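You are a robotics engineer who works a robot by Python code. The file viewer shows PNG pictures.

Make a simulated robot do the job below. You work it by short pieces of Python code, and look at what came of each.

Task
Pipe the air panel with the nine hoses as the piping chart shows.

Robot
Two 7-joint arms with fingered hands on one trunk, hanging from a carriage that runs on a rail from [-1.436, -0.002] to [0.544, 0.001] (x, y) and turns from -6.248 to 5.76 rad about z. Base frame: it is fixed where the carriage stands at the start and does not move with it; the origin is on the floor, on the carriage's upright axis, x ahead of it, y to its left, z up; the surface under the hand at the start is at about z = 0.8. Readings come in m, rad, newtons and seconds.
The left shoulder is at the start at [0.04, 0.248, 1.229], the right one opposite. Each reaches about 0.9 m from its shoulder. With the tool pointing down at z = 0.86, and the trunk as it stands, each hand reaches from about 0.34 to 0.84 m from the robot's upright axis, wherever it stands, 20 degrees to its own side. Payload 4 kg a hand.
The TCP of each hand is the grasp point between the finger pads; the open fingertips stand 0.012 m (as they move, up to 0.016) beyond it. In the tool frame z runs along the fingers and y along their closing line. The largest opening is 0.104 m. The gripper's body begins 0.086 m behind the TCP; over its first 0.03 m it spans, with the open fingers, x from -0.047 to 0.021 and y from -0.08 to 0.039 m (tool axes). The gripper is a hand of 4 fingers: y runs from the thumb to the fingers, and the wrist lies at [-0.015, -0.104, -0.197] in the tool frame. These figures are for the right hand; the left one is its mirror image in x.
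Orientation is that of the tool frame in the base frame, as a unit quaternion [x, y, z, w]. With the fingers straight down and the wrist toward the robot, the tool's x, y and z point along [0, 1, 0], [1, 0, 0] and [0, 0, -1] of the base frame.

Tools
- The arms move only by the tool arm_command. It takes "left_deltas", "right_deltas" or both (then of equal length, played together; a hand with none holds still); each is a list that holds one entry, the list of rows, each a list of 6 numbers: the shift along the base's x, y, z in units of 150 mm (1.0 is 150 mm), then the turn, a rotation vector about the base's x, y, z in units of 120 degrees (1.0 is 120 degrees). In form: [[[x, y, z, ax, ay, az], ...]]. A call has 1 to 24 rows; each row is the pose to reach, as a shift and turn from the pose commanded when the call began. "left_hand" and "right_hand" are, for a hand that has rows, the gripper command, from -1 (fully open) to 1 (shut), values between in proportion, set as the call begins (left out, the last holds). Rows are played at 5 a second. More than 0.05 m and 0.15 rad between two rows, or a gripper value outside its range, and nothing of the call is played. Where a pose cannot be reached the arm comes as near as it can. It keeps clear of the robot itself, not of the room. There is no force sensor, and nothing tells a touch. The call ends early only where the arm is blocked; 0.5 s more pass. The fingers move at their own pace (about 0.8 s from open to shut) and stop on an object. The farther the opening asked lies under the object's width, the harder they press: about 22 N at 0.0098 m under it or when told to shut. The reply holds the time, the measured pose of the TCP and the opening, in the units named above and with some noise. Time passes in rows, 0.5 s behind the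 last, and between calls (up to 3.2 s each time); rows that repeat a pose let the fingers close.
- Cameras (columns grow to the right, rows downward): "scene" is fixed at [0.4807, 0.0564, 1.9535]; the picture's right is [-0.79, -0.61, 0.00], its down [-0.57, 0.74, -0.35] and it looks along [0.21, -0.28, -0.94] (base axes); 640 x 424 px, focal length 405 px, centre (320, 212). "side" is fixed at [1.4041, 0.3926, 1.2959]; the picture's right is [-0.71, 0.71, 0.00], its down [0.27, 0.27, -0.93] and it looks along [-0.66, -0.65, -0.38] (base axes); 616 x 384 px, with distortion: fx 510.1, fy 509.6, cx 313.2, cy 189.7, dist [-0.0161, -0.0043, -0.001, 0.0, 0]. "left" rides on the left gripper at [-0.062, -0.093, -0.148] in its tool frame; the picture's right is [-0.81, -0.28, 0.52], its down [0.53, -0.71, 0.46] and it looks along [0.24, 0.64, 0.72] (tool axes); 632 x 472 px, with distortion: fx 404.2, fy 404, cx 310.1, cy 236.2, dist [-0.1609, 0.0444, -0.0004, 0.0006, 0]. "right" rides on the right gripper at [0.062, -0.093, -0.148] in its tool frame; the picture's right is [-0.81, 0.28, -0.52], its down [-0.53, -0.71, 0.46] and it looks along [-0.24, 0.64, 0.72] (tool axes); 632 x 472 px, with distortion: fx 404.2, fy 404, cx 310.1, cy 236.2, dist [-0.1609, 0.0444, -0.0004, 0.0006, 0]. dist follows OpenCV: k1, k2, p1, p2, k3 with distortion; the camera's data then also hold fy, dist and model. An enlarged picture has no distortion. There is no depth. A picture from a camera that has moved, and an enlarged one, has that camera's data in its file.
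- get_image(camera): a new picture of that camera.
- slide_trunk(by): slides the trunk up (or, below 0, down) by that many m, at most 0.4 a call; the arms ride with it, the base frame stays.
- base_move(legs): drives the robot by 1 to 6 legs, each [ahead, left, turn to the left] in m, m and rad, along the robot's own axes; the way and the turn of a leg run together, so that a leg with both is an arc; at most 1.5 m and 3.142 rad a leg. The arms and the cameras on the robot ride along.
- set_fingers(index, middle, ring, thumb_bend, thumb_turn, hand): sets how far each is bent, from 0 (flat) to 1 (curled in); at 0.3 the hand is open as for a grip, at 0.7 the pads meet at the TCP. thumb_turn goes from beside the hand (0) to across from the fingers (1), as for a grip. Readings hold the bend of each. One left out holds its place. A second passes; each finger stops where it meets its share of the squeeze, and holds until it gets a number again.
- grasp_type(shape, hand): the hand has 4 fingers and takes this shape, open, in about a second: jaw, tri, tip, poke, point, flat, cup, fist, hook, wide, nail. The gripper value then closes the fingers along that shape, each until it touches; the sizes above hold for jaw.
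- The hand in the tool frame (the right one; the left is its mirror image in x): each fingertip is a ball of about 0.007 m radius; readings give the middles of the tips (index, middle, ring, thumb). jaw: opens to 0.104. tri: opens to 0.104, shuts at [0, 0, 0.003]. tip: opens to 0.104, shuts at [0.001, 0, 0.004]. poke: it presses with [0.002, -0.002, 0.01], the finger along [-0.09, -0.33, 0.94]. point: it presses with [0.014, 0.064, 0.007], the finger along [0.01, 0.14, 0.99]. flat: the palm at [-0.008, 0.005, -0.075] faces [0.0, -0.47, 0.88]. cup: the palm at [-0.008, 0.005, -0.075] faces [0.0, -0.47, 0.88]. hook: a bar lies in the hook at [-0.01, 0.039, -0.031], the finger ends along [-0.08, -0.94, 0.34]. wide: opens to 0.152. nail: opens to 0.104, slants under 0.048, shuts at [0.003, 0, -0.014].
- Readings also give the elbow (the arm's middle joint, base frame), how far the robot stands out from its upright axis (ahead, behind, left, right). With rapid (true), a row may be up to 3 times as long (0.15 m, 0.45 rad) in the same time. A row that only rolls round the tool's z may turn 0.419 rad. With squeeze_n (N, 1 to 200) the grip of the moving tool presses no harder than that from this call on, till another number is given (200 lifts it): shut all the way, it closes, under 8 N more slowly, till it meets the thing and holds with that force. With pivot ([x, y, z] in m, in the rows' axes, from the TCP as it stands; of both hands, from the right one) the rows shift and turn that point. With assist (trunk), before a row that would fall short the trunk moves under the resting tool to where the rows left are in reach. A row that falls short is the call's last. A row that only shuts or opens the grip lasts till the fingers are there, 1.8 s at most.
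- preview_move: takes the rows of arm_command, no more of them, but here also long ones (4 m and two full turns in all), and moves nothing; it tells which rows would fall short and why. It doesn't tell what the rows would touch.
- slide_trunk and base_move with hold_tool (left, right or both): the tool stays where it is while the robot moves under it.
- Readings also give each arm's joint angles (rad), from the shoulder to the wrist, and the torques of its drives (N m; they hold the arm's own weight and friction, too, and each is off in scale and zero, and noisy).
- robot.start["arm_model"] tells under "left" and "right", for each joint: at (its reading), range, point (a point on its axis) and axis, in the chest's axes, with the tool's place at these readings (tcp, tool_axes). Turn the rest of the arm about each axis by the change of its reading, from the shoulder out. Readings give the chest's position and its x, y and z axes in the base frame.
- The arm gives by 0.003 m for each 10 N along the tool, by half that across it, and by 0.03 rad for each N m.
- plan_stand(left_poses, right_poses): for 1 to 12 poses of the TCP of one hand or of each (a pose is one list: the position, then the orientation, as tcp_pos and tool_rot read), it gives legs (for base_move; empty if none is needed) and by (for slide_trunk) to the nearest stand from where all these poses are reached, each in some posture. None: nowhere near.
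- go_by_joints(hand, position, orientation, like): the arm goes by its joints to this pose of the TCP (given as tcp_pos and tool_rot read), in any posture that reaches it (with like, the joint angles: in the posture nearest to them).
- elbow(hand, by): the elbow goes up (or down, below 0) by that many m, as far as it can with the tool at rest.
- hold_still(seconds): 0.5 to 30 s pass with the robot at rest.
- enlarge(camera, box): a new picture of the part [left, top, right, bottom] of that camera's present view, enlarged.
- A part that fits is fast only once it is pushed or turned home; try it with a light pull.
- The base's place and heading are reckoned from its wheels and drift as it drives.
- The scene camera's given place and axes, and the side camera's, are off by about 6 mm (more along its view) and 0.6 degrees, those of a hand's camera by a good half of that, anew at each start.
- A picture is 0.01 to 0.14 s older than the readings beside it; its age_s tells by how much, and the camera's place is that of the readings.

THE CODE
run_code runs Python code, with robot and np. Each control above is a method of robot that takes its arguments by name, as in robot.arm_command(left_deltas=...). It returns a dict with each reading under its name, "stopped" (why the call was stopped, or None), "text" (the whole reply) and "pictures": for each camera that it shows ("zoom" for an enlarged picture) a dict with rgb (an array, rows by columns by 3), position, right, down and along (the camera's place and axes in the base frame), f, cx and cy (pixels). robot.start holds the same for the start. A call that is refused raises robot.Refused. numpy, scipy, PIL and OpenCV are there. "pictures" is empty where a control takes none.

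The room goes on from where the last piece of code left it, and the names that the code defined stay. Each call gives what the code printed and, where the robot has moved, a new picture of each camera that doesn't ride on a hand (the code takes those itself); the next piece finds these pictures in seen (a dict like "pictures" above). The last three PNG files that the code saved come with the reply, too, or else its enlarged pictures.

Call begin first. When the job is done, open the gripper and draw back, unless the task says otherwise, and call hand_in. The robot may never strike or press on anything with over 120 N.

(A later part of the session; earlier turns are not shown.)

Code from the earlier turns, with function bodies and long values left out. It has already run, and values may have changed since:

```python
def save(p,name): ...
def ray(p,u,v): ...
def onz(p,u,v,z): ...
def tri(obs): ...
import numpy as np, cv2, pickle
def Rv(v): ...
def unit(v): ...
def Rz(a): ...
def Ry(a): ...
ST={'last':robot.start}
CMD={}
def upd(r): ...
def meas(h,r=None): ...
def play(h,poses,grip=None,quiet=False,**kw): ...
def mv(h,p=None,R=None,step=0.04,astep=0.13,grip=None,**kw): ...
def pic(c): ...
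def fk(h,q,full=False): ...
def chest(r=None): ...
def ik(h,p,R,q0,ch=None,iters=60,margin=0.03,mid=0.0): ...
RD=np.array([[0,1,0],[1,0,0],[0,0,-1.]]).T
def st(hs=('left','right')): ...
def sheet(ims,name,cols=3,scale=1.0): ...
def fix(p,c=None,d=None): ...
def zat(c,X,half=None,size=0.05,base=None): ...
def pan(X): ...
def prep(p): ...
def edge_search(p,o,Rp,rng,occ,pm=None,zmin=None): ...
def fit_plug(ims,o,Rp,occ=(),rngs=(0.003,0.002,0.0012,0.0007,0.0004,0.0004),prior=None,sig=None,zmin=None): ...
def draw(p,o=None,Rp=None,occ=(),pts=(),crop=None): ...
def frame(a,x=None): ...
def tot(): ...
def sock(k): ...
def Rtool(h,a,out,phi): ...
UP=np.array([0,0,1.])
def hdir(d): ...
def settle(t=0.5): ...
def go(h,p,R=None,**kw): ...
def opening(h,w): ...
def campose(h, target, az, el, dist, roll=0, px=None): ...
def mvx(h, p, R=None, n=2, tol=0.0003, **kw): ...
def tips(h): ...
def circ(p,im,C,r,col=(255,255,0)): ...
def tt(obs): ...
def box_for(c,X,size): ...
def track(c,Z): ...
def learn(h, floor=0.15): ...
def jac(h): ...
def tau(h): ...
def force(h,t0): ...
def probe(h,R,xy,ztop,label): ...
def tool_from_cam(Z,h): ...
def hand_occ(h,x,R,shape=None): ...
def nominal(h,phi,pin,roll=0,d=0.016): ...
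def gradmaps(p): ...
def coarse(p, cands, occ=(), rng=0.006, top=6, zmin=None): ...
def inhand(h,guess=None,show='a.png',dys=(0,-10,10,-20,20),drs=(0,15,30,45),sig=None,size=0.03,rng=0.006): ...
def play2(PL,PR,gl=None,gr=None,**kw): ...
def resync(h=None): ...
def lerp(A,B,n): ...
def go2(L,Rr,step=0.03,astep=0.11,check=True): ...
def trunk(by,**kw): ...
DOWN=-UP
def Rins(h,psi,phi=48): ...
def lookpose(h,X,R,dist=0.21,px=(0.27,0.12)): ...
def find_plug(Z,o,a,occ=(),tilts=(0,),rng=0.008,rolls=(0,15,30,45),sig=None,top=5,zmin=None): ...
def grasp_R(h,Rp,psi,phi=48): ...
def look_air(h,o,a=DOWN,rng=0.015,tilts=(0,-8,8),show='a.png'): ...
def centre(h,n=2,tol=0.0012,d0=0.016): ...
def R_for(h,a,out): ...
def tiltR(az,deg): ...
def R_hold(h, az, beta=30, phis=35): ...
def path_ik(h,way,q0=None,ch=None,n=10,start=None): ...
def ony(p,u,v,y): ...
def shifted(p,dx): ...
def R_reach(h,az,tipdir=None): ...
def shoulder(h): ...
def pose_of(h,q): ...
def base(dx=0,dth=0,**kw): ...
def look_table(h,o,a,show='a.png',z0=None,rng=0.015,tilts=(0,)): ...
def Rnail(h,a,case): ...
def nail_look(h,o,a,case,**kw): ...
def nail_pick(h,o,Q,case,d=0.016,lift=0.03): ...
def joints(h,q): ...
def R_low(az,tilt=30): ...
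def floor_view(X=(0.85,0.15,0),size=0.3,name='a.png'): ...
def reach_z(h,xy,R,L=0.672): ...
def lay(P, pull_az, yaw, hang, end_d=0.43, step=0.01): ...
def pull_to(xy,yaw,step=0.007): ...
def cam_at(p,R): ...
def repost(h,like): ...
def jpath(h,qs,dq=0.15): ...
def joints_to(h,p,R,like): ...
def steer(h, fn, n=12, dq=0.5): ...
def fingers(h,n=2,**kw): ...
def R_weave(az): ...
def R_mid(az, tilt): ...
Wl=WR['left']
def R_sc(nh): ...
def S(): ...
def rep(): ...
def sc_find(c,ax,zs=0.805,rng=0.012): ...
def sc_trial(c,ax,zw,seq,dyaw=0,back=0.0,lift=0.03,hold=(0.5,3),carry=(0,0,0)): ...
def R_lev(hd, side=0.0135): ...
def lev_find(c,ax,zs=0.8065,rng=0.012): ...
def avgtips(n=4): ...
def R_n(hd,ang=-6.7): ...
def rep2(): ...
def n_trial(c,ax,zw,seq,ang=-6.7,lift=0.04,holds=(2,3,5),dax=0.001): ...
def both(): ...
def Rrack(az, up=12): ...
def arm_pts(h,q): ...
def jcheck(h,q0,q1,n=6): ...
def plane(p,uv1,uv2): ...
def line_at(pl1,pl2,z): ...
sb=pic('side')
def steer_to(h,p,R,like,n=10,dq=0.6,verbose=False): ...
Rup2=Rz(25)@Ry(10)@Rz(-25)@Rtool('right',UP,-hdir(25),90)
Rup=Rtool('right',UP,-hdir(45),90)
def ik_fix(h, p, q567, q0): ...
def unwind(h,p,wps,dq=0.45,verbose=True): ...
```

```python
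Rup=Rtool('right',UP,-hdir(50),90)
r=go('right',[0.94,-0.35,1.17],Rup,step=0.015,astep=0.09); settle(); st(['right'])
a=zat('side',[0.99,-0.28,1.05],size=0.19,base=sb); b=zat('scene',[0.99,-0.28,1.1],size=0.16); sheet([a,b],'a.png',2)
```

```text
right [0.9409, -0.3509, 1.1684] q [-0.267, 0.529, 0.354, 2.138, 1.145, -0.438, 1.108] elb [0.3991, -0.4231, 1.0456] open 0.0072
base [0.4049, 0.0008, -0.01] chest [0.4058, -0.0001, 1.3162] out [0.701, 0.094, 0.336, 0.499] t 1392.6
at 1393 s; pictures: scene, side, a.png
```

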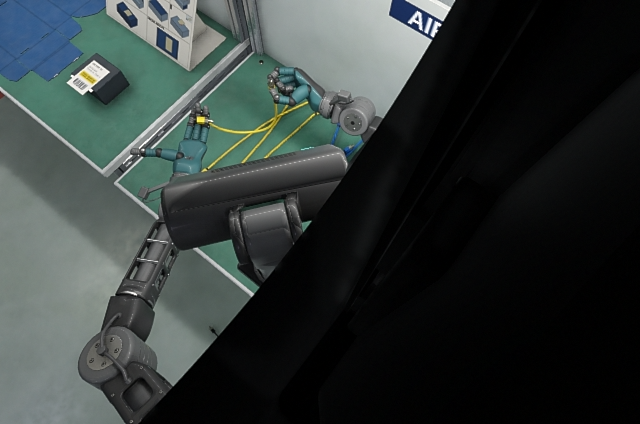

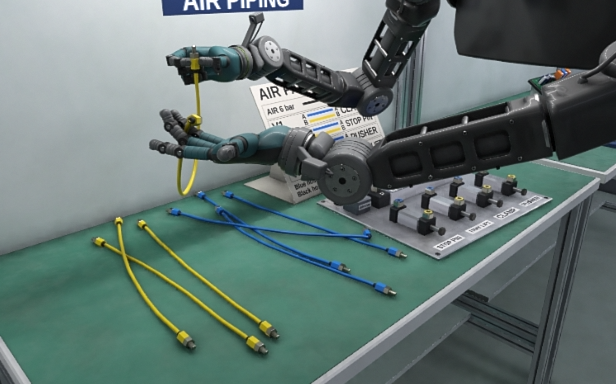

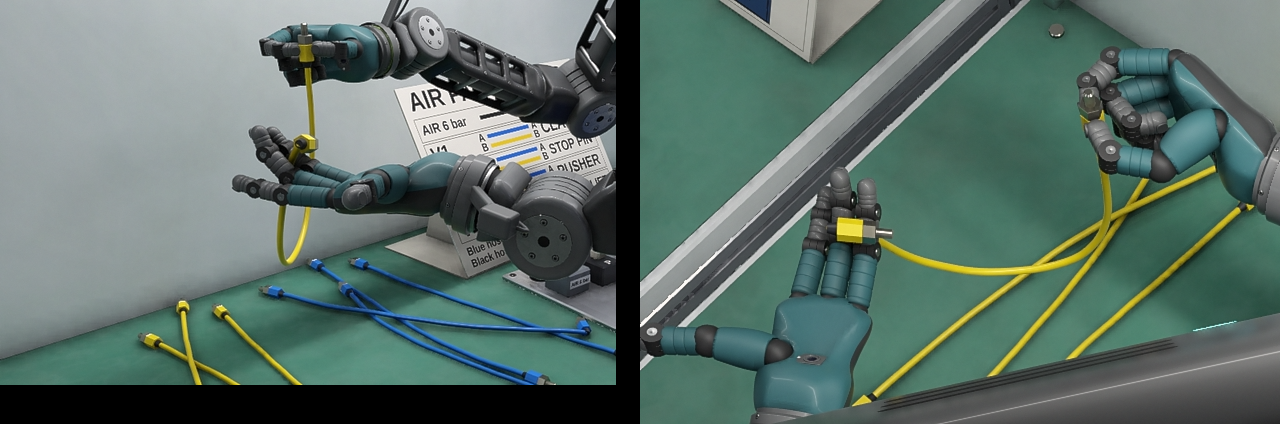

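```python
fingers('left',1,index=0.02,middle=0.12,ring=0.12)
xl,Rl=CMD['left']; d=Rl@unit([0,0.70,0.71]); dh=unit(d*[1,1,0]); T=tips('left'); m=(T[0]+T[1])/2; print(T[:3])
pr=np.array([1.0,-0.29,1.165]); P=pr+Rup@np.array([0,0,-0.0145]); H=P+DOWN*0.075
go2((xl+(H-dh*0.06-m),Rl),(pr+[-0.02,-0.03,0],Rup),step=0.015)
go2((xl+(H-dh*0.035-m),Rl),(pr,Rup),step=0.01); settle(1); T=tips('left'); print(T[:3],H)
a=zat('side',H,size=0.07,base=sb); b=zat('scene',H,size=0.07); z=zat('right',H,size=0.07); sheet([draw(k,pts=[H,T[:2]]) for k in (a,b,z)],'a.png',2)
```

```text
[[ 1.0857 -0.2316  1.0897]
 [ 1.0705 -0.247   1.1064]
 [ 1.0486 -0.2511  1.1058]]
[[ 0.9808 -0.2634  1.0821]
 [ 0.9656 -0.2795  1.0975]
 [ 0.9437 -0.2829  1.0982]] [ 0.9907 -0.3011  1.09  ]
at 1398 s; pictures: scene, side, a.png
```

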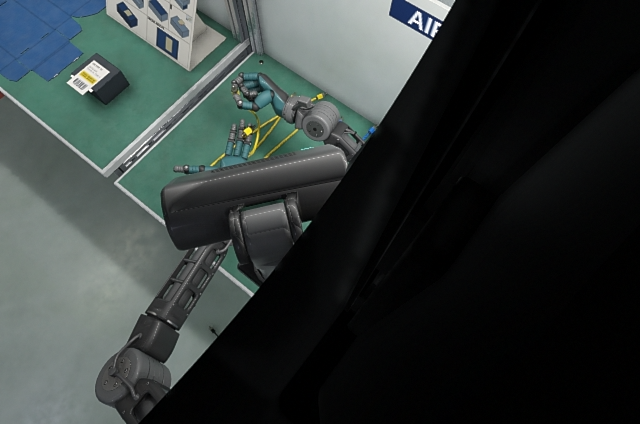

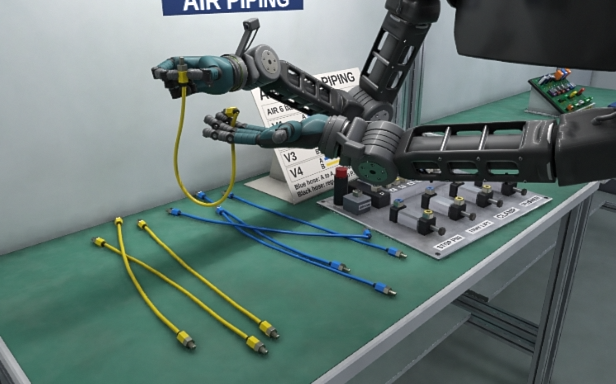

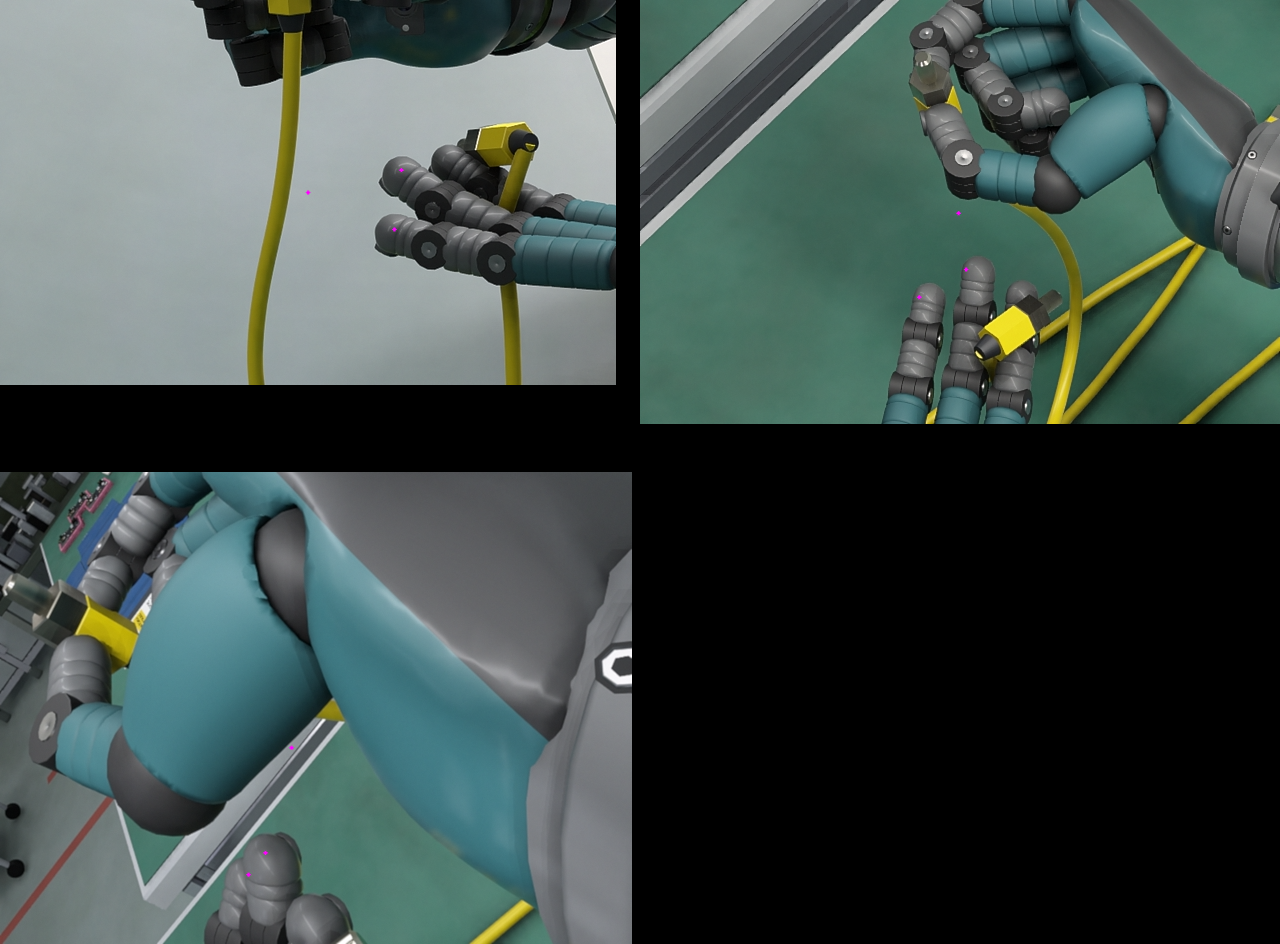

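```python
def on_plane(p,uv,pl):
    o,d=ray(p,*uv); return o+d*(pl[1]-pl[0]@o)/(pl[0]@d)
pl=plane(a,(281,200),(258,320))
for uv in ((378,206),(400,215),(420,237)): print(on_plane(b,uv,pl))
print(on_plane(b,(338,270),plane(a,(402,150),(402,200))),T[1])
pl=plane(a,(290,100),(281,200)); print(on_plane(z,(335,238),pl))
```

```text
[ 0.9902 -0.3318  1.0605]
[ 0.9892 -0.3415  1.0435]
[ 0.9928 -0.3523  1.0108]
[ 0.9628 -0.2833  1.0949] [ 0.9656 -0.2795  1.0975]
[ 0.9915 -0.3179  1.0855]
at 1398 s; pictures: none, as the robot has not moved
```

```python
H=np.array([0.992,-0.317,1.088]); xl,Rl=CMD['left']; m=(T[0]+T[1])/2; e=(H-m)*[1,1,0]; ims=[]
for s_ in (0.0,0.04):
    go('left',xl+e+dh*s_+UP*s_*0.12,step=0.007); settle()
    ims+=[zat('side',H,size=0.06,base=sb),zat('scene',H,size=0.07)]
sheet(ims,'a.png',2); print(ST['last']['right_opening'])
```

```text
0.0071
at 1403 s; pictures: scene, side, a.png
```

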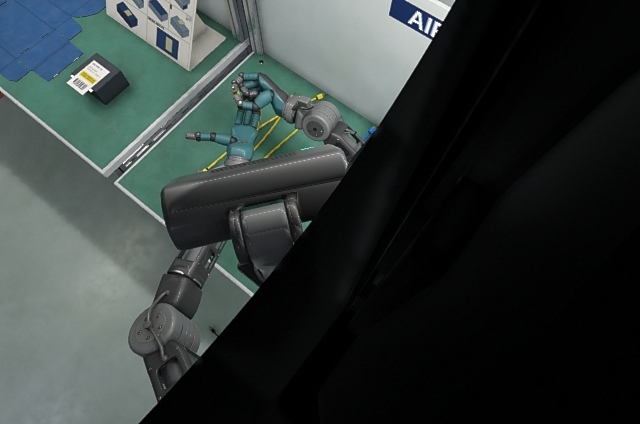

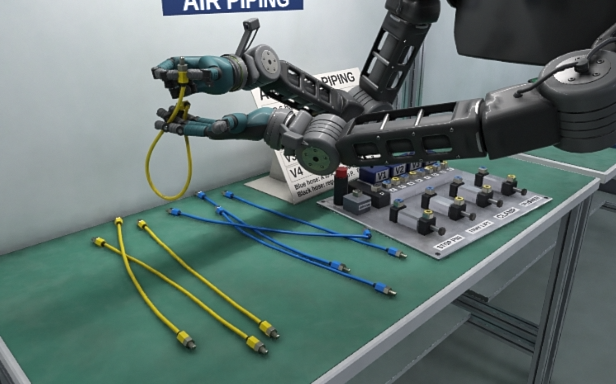

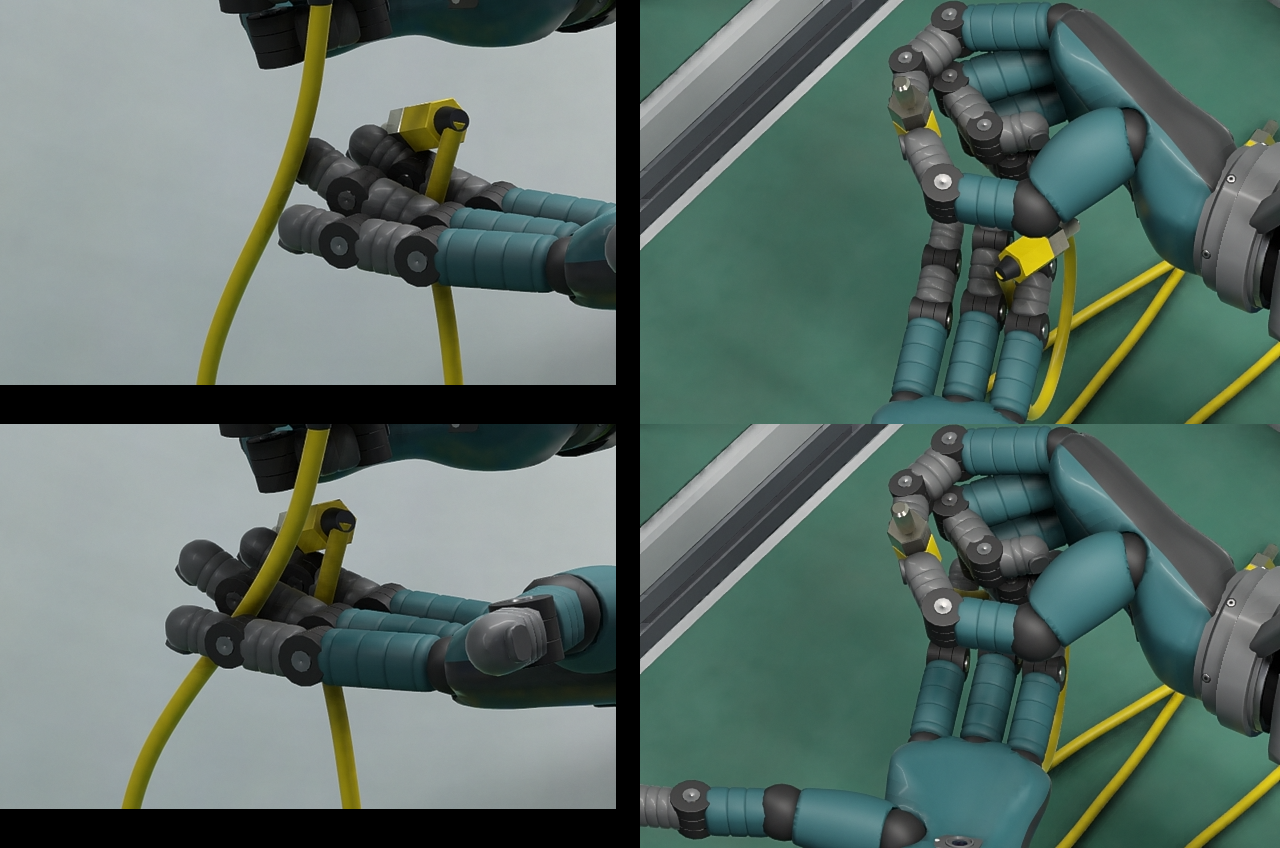

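```python
xl,Rl=CMD['left']; go('left',xl+dh*0.018,step=0.005)
fingers('left',1,index=0.16,middle=0.16,ring=0.16); ims=[zat('side',H,size=0.06,base=sb)]
xr,Rr=CMD['right']; play('right',[(xr,Rr),(xr,Rr),(xr+UP*0.005-Rr[:,2]*0.015,Rr),(xr+UP*0.03-Rr[:,2]*0.04,Rr),(xr+UP*0.06-Rr[:,2]*0.06,Rr)],grip=-0.2)
fingers('left',1,index=0.35,middle=0.35,ring=0.35); ims.append(zat('side',H,size=0.08,base=sb))
go('right',xr+UP*0.10+[-0.05,-0.12,0]); ims+=[zat('side',H+DOWN*0.04,size=0.14,base=sb),zat('scene',H,size=0.09)]
sheet(ims,'a.png',2)
```

```text
at 1411 s; pictures: scene, side, a.png
```

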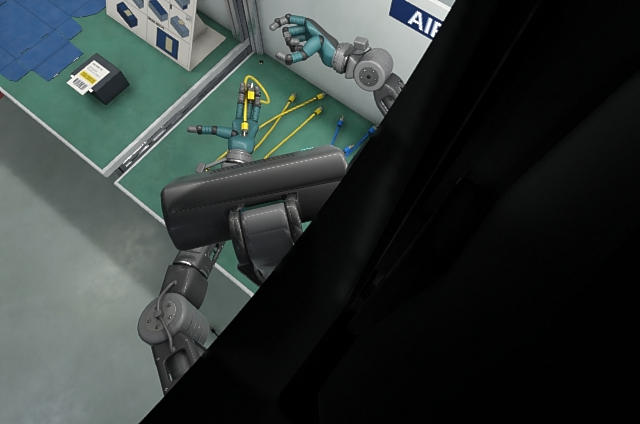

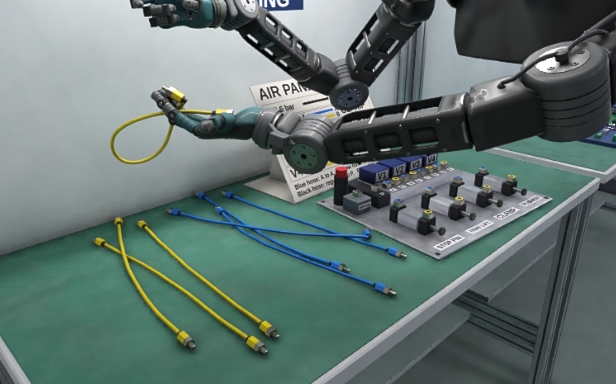

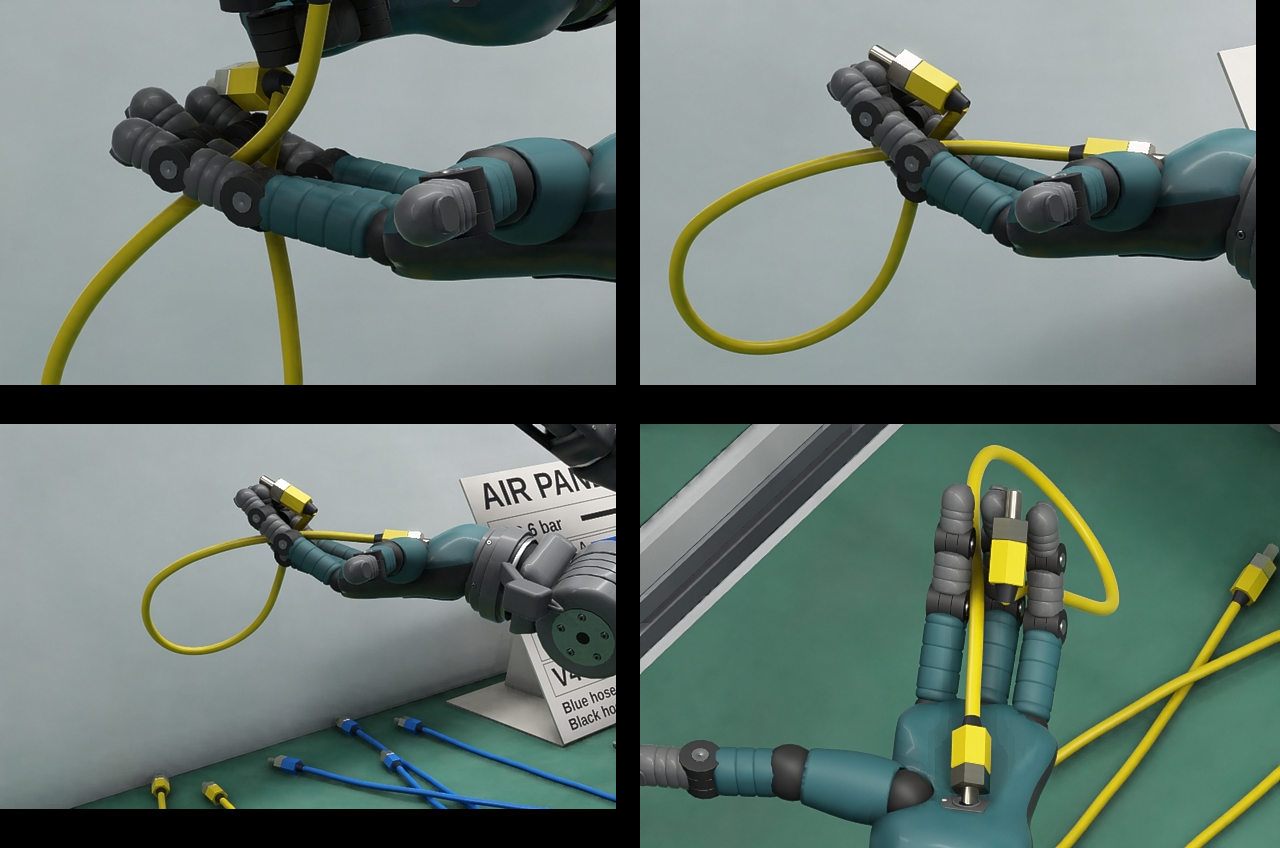

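```python
ims=[]
for bb in (0.5,0.65):
    fingers('left',2,index=bb,middle=bb,ring=bb); print(ST['last']['left_bend']); ims+=[zat('side',H+DOWN*0.0,size=0.11,base=sb),zat('scene',H,size=0.11)]
sheet(ims,'a.png',2)
```

```text
[0.5, 0.49, 0.49, 0.04, 0.03]
[0.64, 0.65, 0.65, 0.04, 0.03]
at 1415 s; pictures: scene, side, a.png
```

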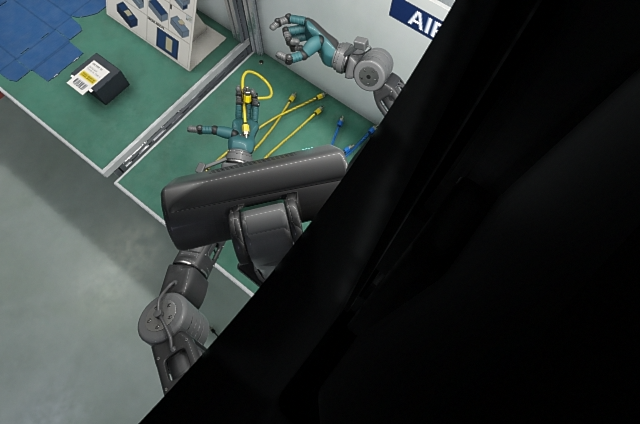

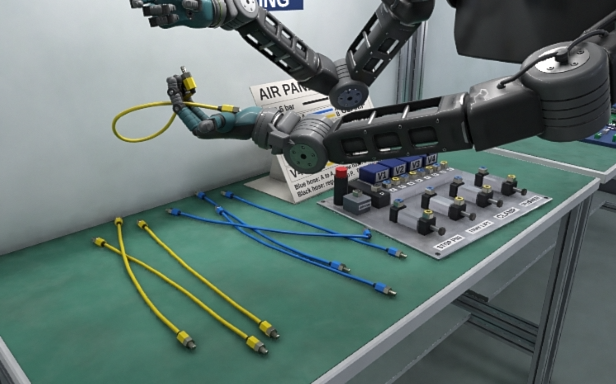

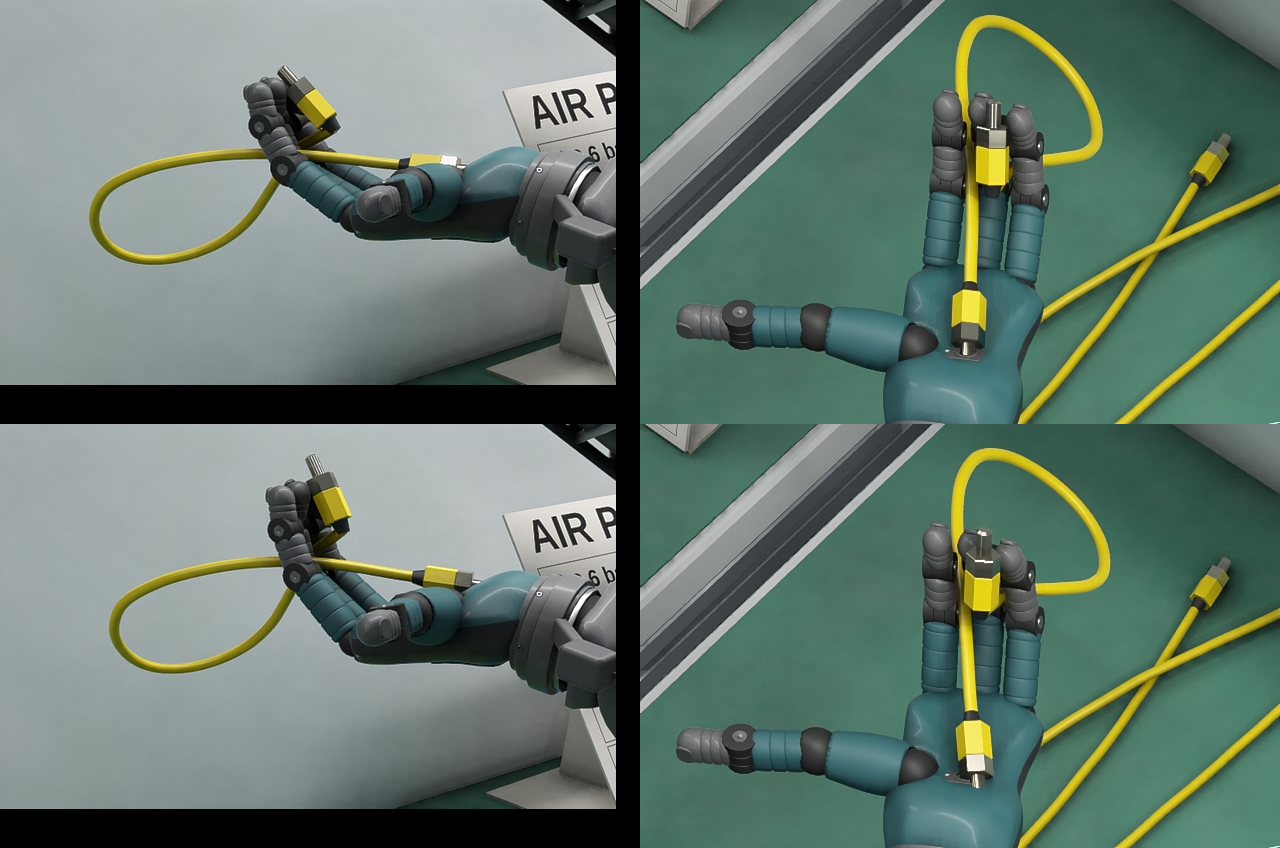

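```python
A_,B_=ims[2],ims[3]
pa=np.array([(278,139),(235,139),(190,146),(150,159),(125,177),(114,200),(120,225),(140,241),(170,245),(205,238),(240,224),(268,203),(289,170)],float)
pb=np.array([(317,100),(318,70),(326,43),(345,30),(375,38),(410,58),(440,88),(458,120),(462,145),(452,160),(425,165),(398,166)],float)
from scipy.interpolate import splprep,splev
def dense(p,n=300):
    t,_=splprep(p.T,s=2); return np.array(splev(np.linspace(0,1,n),t)).T
da,db=dense(pa),dense(pb)
RA=[ray(A_,*u) for u in da]; RB=[ray(B_,*u) for u in db]
oa,ob_=RA[0][0],RB[0][0]; DA=np.array([r[1] for r in RA]); DB=np.array([r[1] for r in RB])
N=np.cross(DA[:,None],DB[None]); D=np.abs((N@(ob_-oa))/np.linalg.norm(N,axis=2))
C=np.full(D.shape,1e9); C[0,:20]=D[0,:20]
for i in range(1,len(da)):
    for j in range(len(db)): C[i,j]=D[i,j]+min(C[i-1,j]+0.0005,C[i-1,max(j-1,0)],C[i-1,max(j-2,0)]+0.0003)
j=int(np.argmin(C[-1,-25:]))+len(db)-25; path=[]
for i in range(len(da)-1,0,-1):
    path.append((i,j)); j-=int(np.argmin([C[i-1,j]+0.0005,C[i-1,max(j-1,0)],C[i-1,max(j-2,0)]+0.0003])); j=max(j,0)
x,R=meas('left'); LP=np.array([R.T@(tri([(A_,*da[i]),(B_,*db[j])])[0]-x) for i,j in path[::-15]])
print(np.round(LP,3)); cen=LP.mean(0); U_,S_,Vt=np.linalg.svd(LP-cen); print('normal',Vt[2],S_,'from wrist',np.round(np.linalg.norm(LP-Wl,axis=1),3))
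```

```text
[[ 0.002  0.05  -0.009]
 [-0.001  0.057 -0.006]
 [-0.004  0.064 -0.004]
 [-0.007  0.074 -0.001]
 [-0.009  0.084  0.004]
 [-0.011  0.095  0.009]
 [-0.012  0.108  0.013]
 [-0.01   0.124  0.016]
 [-0.011  0.138  0.015]
 [-0.006  0.154  0.011]
 [ 0.005  0.169  0.003]
 [ 0.017  0.177 -0.007]
 [ 0.028  0.177 -0.015]
 [ 0.037  0.172 -0.023]
 [ 0.044  0.163 -0.028]
 [ 0.049  0.152 -0.031]
 [ 0.053  0.14  -0.035]
 [ 0.055  0.126 -0.036]
 [ 0.055  0.111 -0.036]
 [ 0.045  0.09  -0.035]]
normal [ 0.6048 -0.0919  0.7911] [0.1935 0.1261 0.0088] from wrist [0.244 0.251 0.257 0.266 0.277 0.288 0.3   0.314 0.323 0.332 0.339 0.34
 0.336 0.328 0.318 0.308 0.296 0.284 0.272 0.255]
at 1415 s; pictures: none, as the robot has not moved
```

```python
LT=np.array([0.022,0.177,-0.011]); GLp=unit(LT-Wl); nL=np.array([0.6048,-0.0919,0.7911]); nH=unit(nL-GLp*(nL@GLp))
def R_loop(head,lean=0):
    # head: heading of the side the hand overhangs; lean: more slant of the loop in degrees
    w=hdir(head); R=np.c_[DOWN,w,np.cross(DOWN,w)]@np.c_[GLp,nH,np.cross(GLp,nH)].T
    return Rv(np.cross(UP,w)*np.radians(lean))@R
b=zat('side',[0.79,-0.03,0.81],size=0.06,base=sb); save(b,'b.png')
R=R_loop(100); p=np.array([0.79,0.0,0.90])-R@LT; print(p)
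qt,e=ik('left',p,R,[1.2,0.4,-1.6,1.5,1.0,-1.3,1.0]); print(np.round(qt,2),e); jcheck('left',ST['last']['left_joint angles'],qt)
```

```text
[0.6958 0.054  1.0419]
[ 1.3   0.42 -1.53  1.95  1.59 -1.81  0.87] 1.4209462316254503e-06
[ 0.99 -0.31  1.16] elb [0.73 0.16 1.17] wr [ 0.87 -0.14  1.07]
[ 1.06 -0.21  1.17] elb [0.74 0.2  1.18] wr [ 0.87 -0.12  1.1 ]
[ 1.08 -0.12  1.1 ] elb [0.75 0.24 1.19] wr [ 0.86 -0.09  1.13]
[ 1.01 -0.05  1.01] elb [0.75 0.27 1.2 ] wr [ 0.84 -0.06  1.17]
[ 0.86 -0.01  0.98] elb [0.75 0.31 1.22] wr [ 0.82 -0.03  1.2 ]
[0.7  0.05 1.04] elb [0.75 0.35 1.23] wr [0.79 0.   1.24]
at 1415 s; pictures: b.png
```

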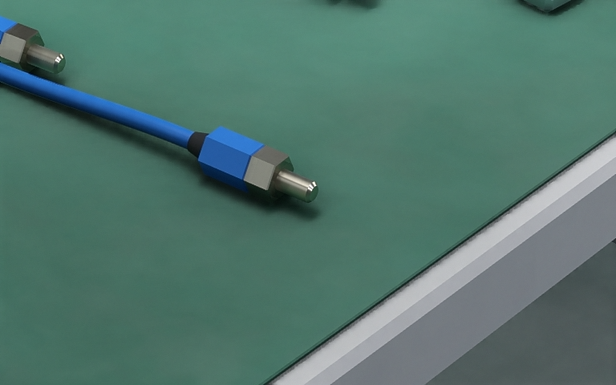

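```python
r0=onz(b,200,145,0.806); r1=onz(b,311,191,0.806); ax=unit(r1-r0); tipB=r1; print(tipB,ax)
hd=np.degrees(np.arctan2(ax[1],ax[0])); R=R_loop(hd); p=tipB+ax*0.025+UP*0.07-R@LT
go('left',CMD['left'][0]+UP*0.05)
steer_to('left',p+UP*0.03,R,qt,dq=0.5); go('left',p+DOWN*0.045,R,step=0.015); settle(1); st(['left'])
a=zat('side',tipB+UP*0.06,size=0.11,base=sb); z=fix(pic('left')); sheet([draw(a,pts=[CMD['left'][0]+LP@R.T]),draw(z,pts=[CMD['left'][0]+LP@R.T])],'a.png',2)
```

```text
[ 0.784  -0.0328  0.806 ] [-0.099   0.9951  0.    ]
left [0.694, 0.0538, 0.974] q [1.292, 0.38, -1.7, 1.887, 1.501, -1.665, 0.77] elb [0.7476, 0.3385, 1.2256] open 0.1334
base [0.4049, 0.0008, -0.01] chest [0.4058, 0.0007, 1.3169] out [0.588, 0.094, 0.402, 0.549] t 1433.5
at 1433 s; pictures: scene, side, a.png
```

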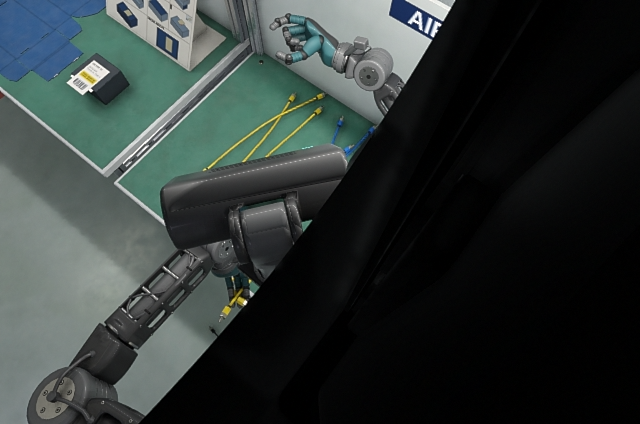

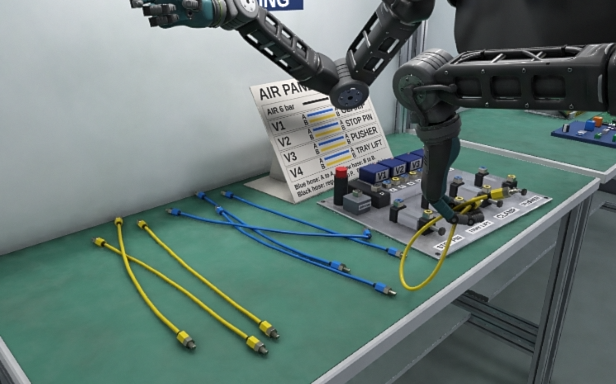

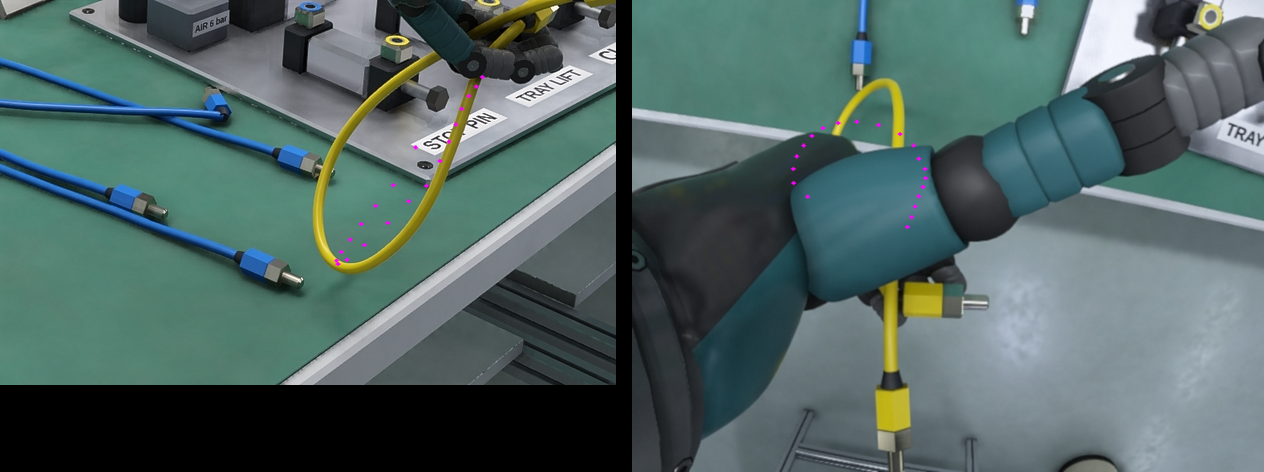

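```python
x,R=CMD['left']; w=x+R@Wl; R2=Rz(48)@R; go('left',w+UP*0.01-R2@Wl,R2); settle(1); st(['left'])
a=zat('side',tipB+UP*0.03,size=0.08,base=sb); z=zat('left',tipB+UP*0.02,size=0.07); sheet([a,z],'a.png',2)
```

```text
left [0.6766, -0.0336, 0.9828] q [1.211, 0.391, -1.595, 1.904, 1.541, -1.501, 1.574] elb [0.7412, 0.3429, 1.2042] open 0.1334
base [0.4049, 0.0008, -0.01] chest [0.4062, 0.0016, 1.3136] out [0.588, 0.094, 0.401, 0.549] t 1436.5
at 1436 s; pictures: scene, side, a.png
```

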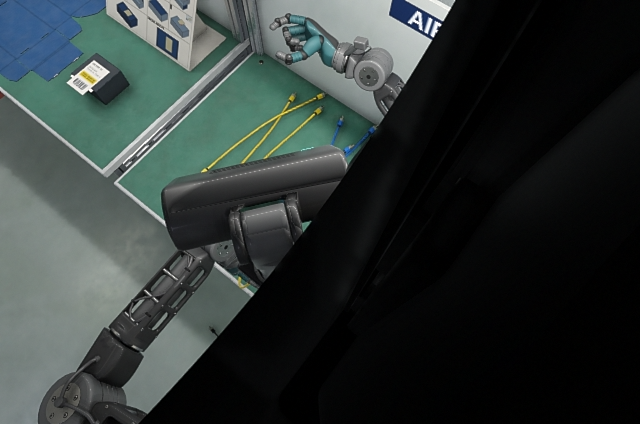

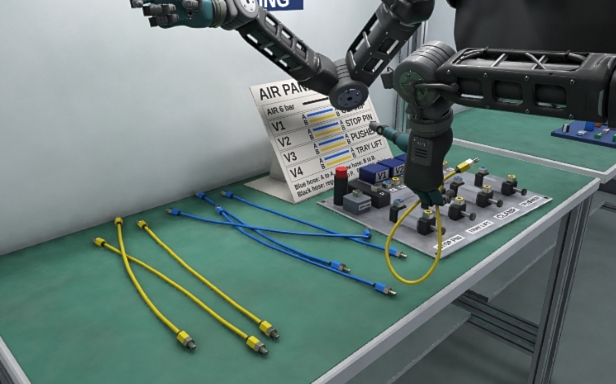

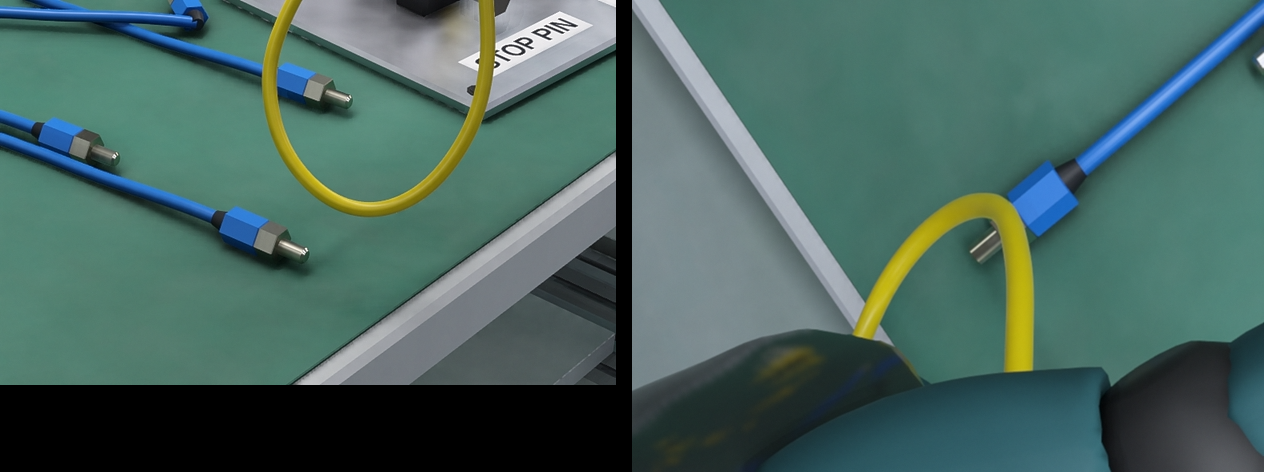

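```python
def curve3d(A_,pa,B_,pb,n=150,out=12):
    da,db=dense(np.array(pa,float),n),dense(np.array(pb,float),n)
    RA=[ray(A_,*u) for u in da]; RB=[ray(B_,*u) for u in db]
    oa,o2=RA[0][0],RB[0][0]; DA=np.array([r[1] for r in RA]); DB=np.array([r[1] for r in RB])
    N=np.cross(DA[:,None],DB[None]); D=np.abs((N@(o2-oa))/np.linalg.norm(N,axis=2))
    C=np.full(D.shape,1e9); C[0]=D[0]; pen=np.array([0.0005,0,0.0003,0.0008])
    for i in range(1,n):
        S=np.stack([np.r_[np.full(k,1e9),C[i-1,:n-k]]+pen[k] for k in range(4)]); C[i]=D[i]+S.min(0)
    j=int(np.argmin(C[-1])); path=[]
    for i in range(n-1,0,-1):
        path.append((i,j)); j-=int(np.argmin([(C[i-1,j-k] if j>=k else 1e9)+pen[k] for k in range(4)]))
    return np.array([tri([(A_,*da[i]),(B_,*db[j])])[0] for i,j in path[::-(n//out)]])
L3=curve3d(z,[(228,335),(255,290),(290,240),(325,213),(355,205),(380,235),(388,300),(387,370)],a,[(285,0),(272,50),(272,100),(290,160),(330,198),(370,209),(410,196),(450,160),(480,105),(488,50),(486,0)])
print(np.round(L3,3)); print(onz(z,342,255,0.806),tipB)
```

```text
[[ 0.781 -0.034  0.924]
 [ 0.782 -0.037  0.922]
 [ 0.783 -0.041  0.921]
 [ 0.783 -0.044  0.919]
 [ 0.783 -0.047  0.918]
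 [ 0.782 -0.051  0.916]
 [ 0.783 -0.055  0.901]
 [ 0.782 -0.054  0.863]
 [ 0.776 -0.051  0.844]
 [ 0.769 -0.046  0.83 ]
 [ 0.762 -0.04   0.822]
 [ 0.755 -0.033  0.817]
 [ 0.748 -0.028  0.815]]
[ 0.7829 -0.0327  0.806 ] [ 0.784  -0.0328  0.806 ]
at 1436 s; pictures: none, as the robot has not moved
```

```python
L3=curve3d(z,[(228,335),(255,290),(290,240),(325,213),(355,205),(380,235),(388,300),(387,370)][::-1],a,[(285,0),(272,50),(272,100),(290,160),(330,198),(370,209),(410,196),(450,160),(480,105),(488,50),(486,0)])
print(np.round(L3,3),z['position'],CMD['left'][0]+CMD['left'][1]@np.array([0.01,0.04,-0.02]))
```

```text
[[ 0.756 -0.055  0.907]
 [ 0.759 -0.056  0.907]
 [ 0.763 -0.057  0.907]
 [ 0.766 -0.059  0.908]
 [ 0.77  -0.06   0.909]
 [ 0.776 -0.059  0.902]
 [ 0.786 -0.052  0.87 ]
 [ 0.79  -0.043  0.856]
 [ 0.791 -0.033  0.848]
 [ 0.79  -0.024  0.843]
 [ 0.787 -0.015  0.841]
 [ 0.784 -0.007  0.84 ]
 [ 0.78   0.001  0.842]] [ 0.7518 -0.0889  1.1432] [ 0.7142 -0.0219  0.9604]
at 1436 s; pictures: none, as the robot has not moved
```

```python
x,R=CMD['left']; LT=R.T@(np.array([0.787,-0.015,0.838])-x); print(LT)
R2=Rz(57)@R; go('left',tipB+ax*0.03+UP*0.02-R2@LT,R2); settle(1); st(['left'])
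a=zat('side',tipB+UP*0.03,size=0.07,base=sb); z=zat('left',tipB+ax*0.02+UP*0.01,size=0.07); P=CMD['left'][0]+R2@LT; sheet([draw(a,pts=[P]),draw(z,pts=[P])],'a.png',2)
```

```text
[ 0.0147  0.1824 -0.0134]
left [0.7374, -0.1067, 0.9703] q [1.11, 0.401, -1.539, 1.92, 1.295, -1.279, 2.545] elb [0.7268, 0.344, 1.1758] open 0.1334
base [0.4049, 0.0008, -0.01] chest [0.4057, -0.0003, 1.3159] out [0.588, 0.094, 0.405, 0.549] t 1439.5
at 1440 s; pictures: scene, side, a.png
```

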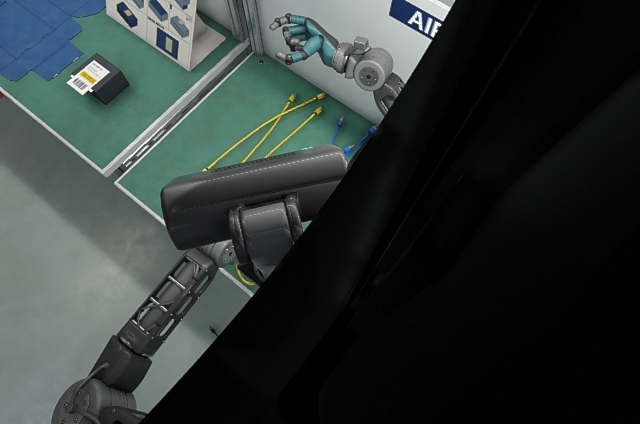

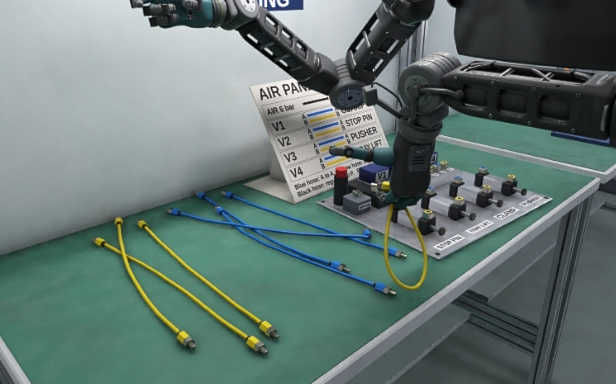

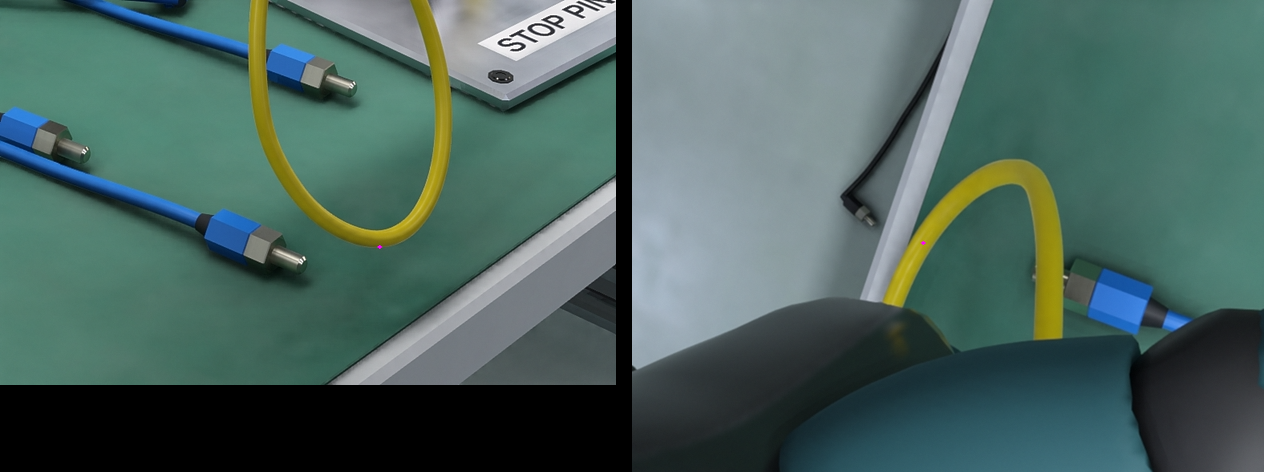

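```python
x,R=CMD['left']; x0=x+DOWN*0.03; go('left',x0,step=0.006); settle(); ims=[zat('side',tipB+UP*0.005,size=0.04,base=sb)]
for s_ in (0.03,0.045,0.06):
    go('left',x0-ax*s_,step=0.005); settle(); ims.append(zat('side',tipB+UP*0.005,size=0.04,base=sb))
sheet(ims,'a.png',2)
```

```text
at 1446 s; pictures: scene, side, a.png
```

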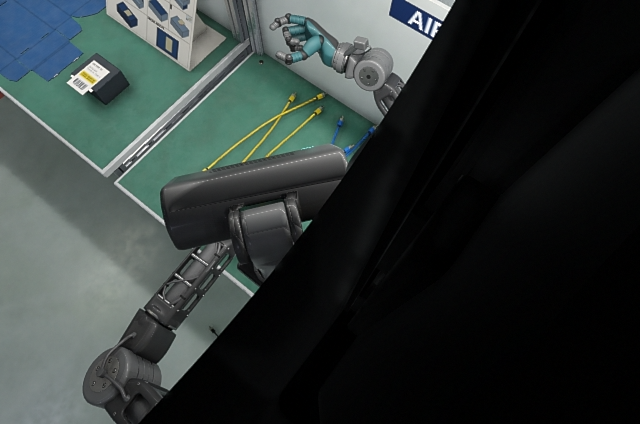

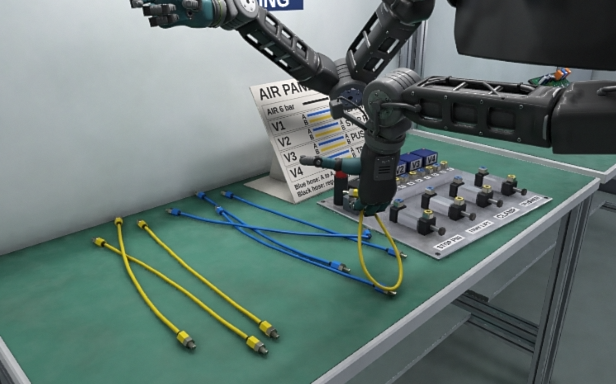

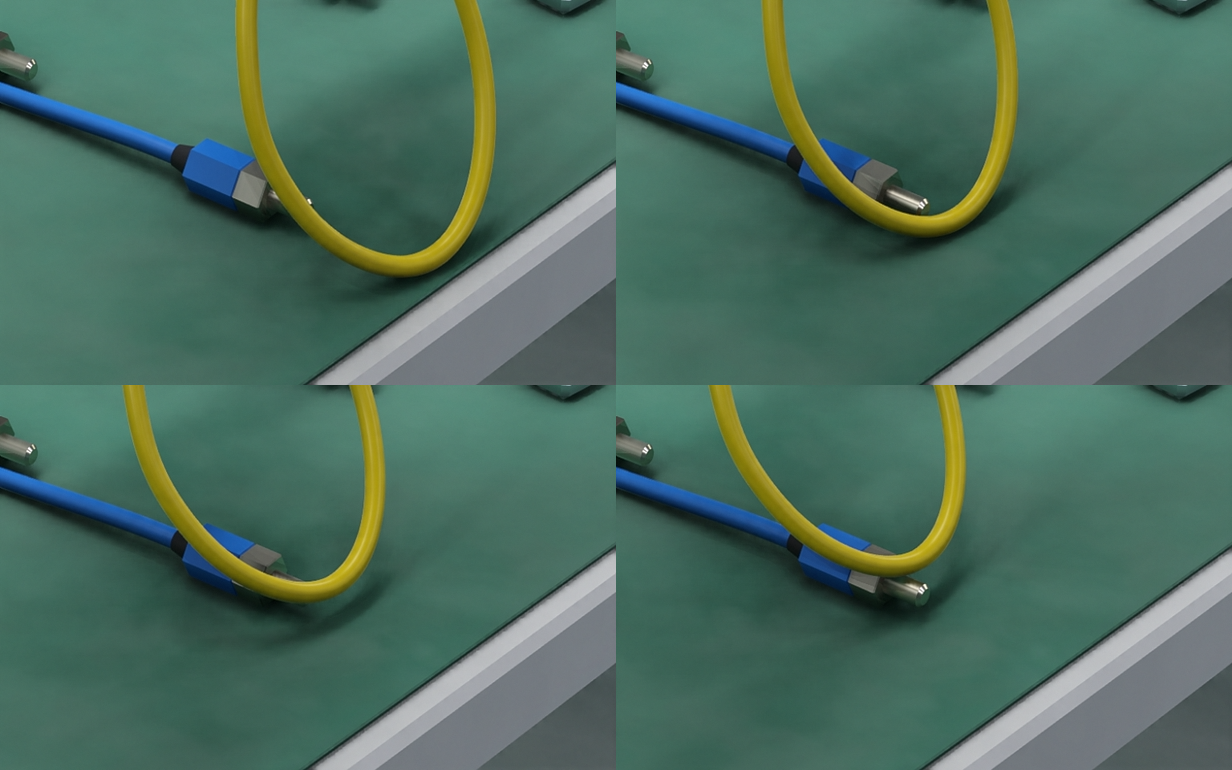

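```python
go('left',x0-ax*0.06+UP*0.02,step=0.01); go('left',x0-ax*0.015+UP*0.02,step=0.015); go('left',x0-ax*0.02,step=0.008)
x1=x0+DOWN*0.02; go('left',x1-ax*0.035,step=0.005); settle(); ims=[zat('side',tipB+UP*0.005,size=0.04,base=sb)]
for s_ in (0.06,0.075,0.09):
    go('left',x1-ax*s_,step=0.005); settle(); ims.append(zat('side',tipB+UP*0.005,size=0.04,base=sb))
sheet(ims,'a.png',2)
```

```text
at 1456 s; pictures: scene, side, a.png
```

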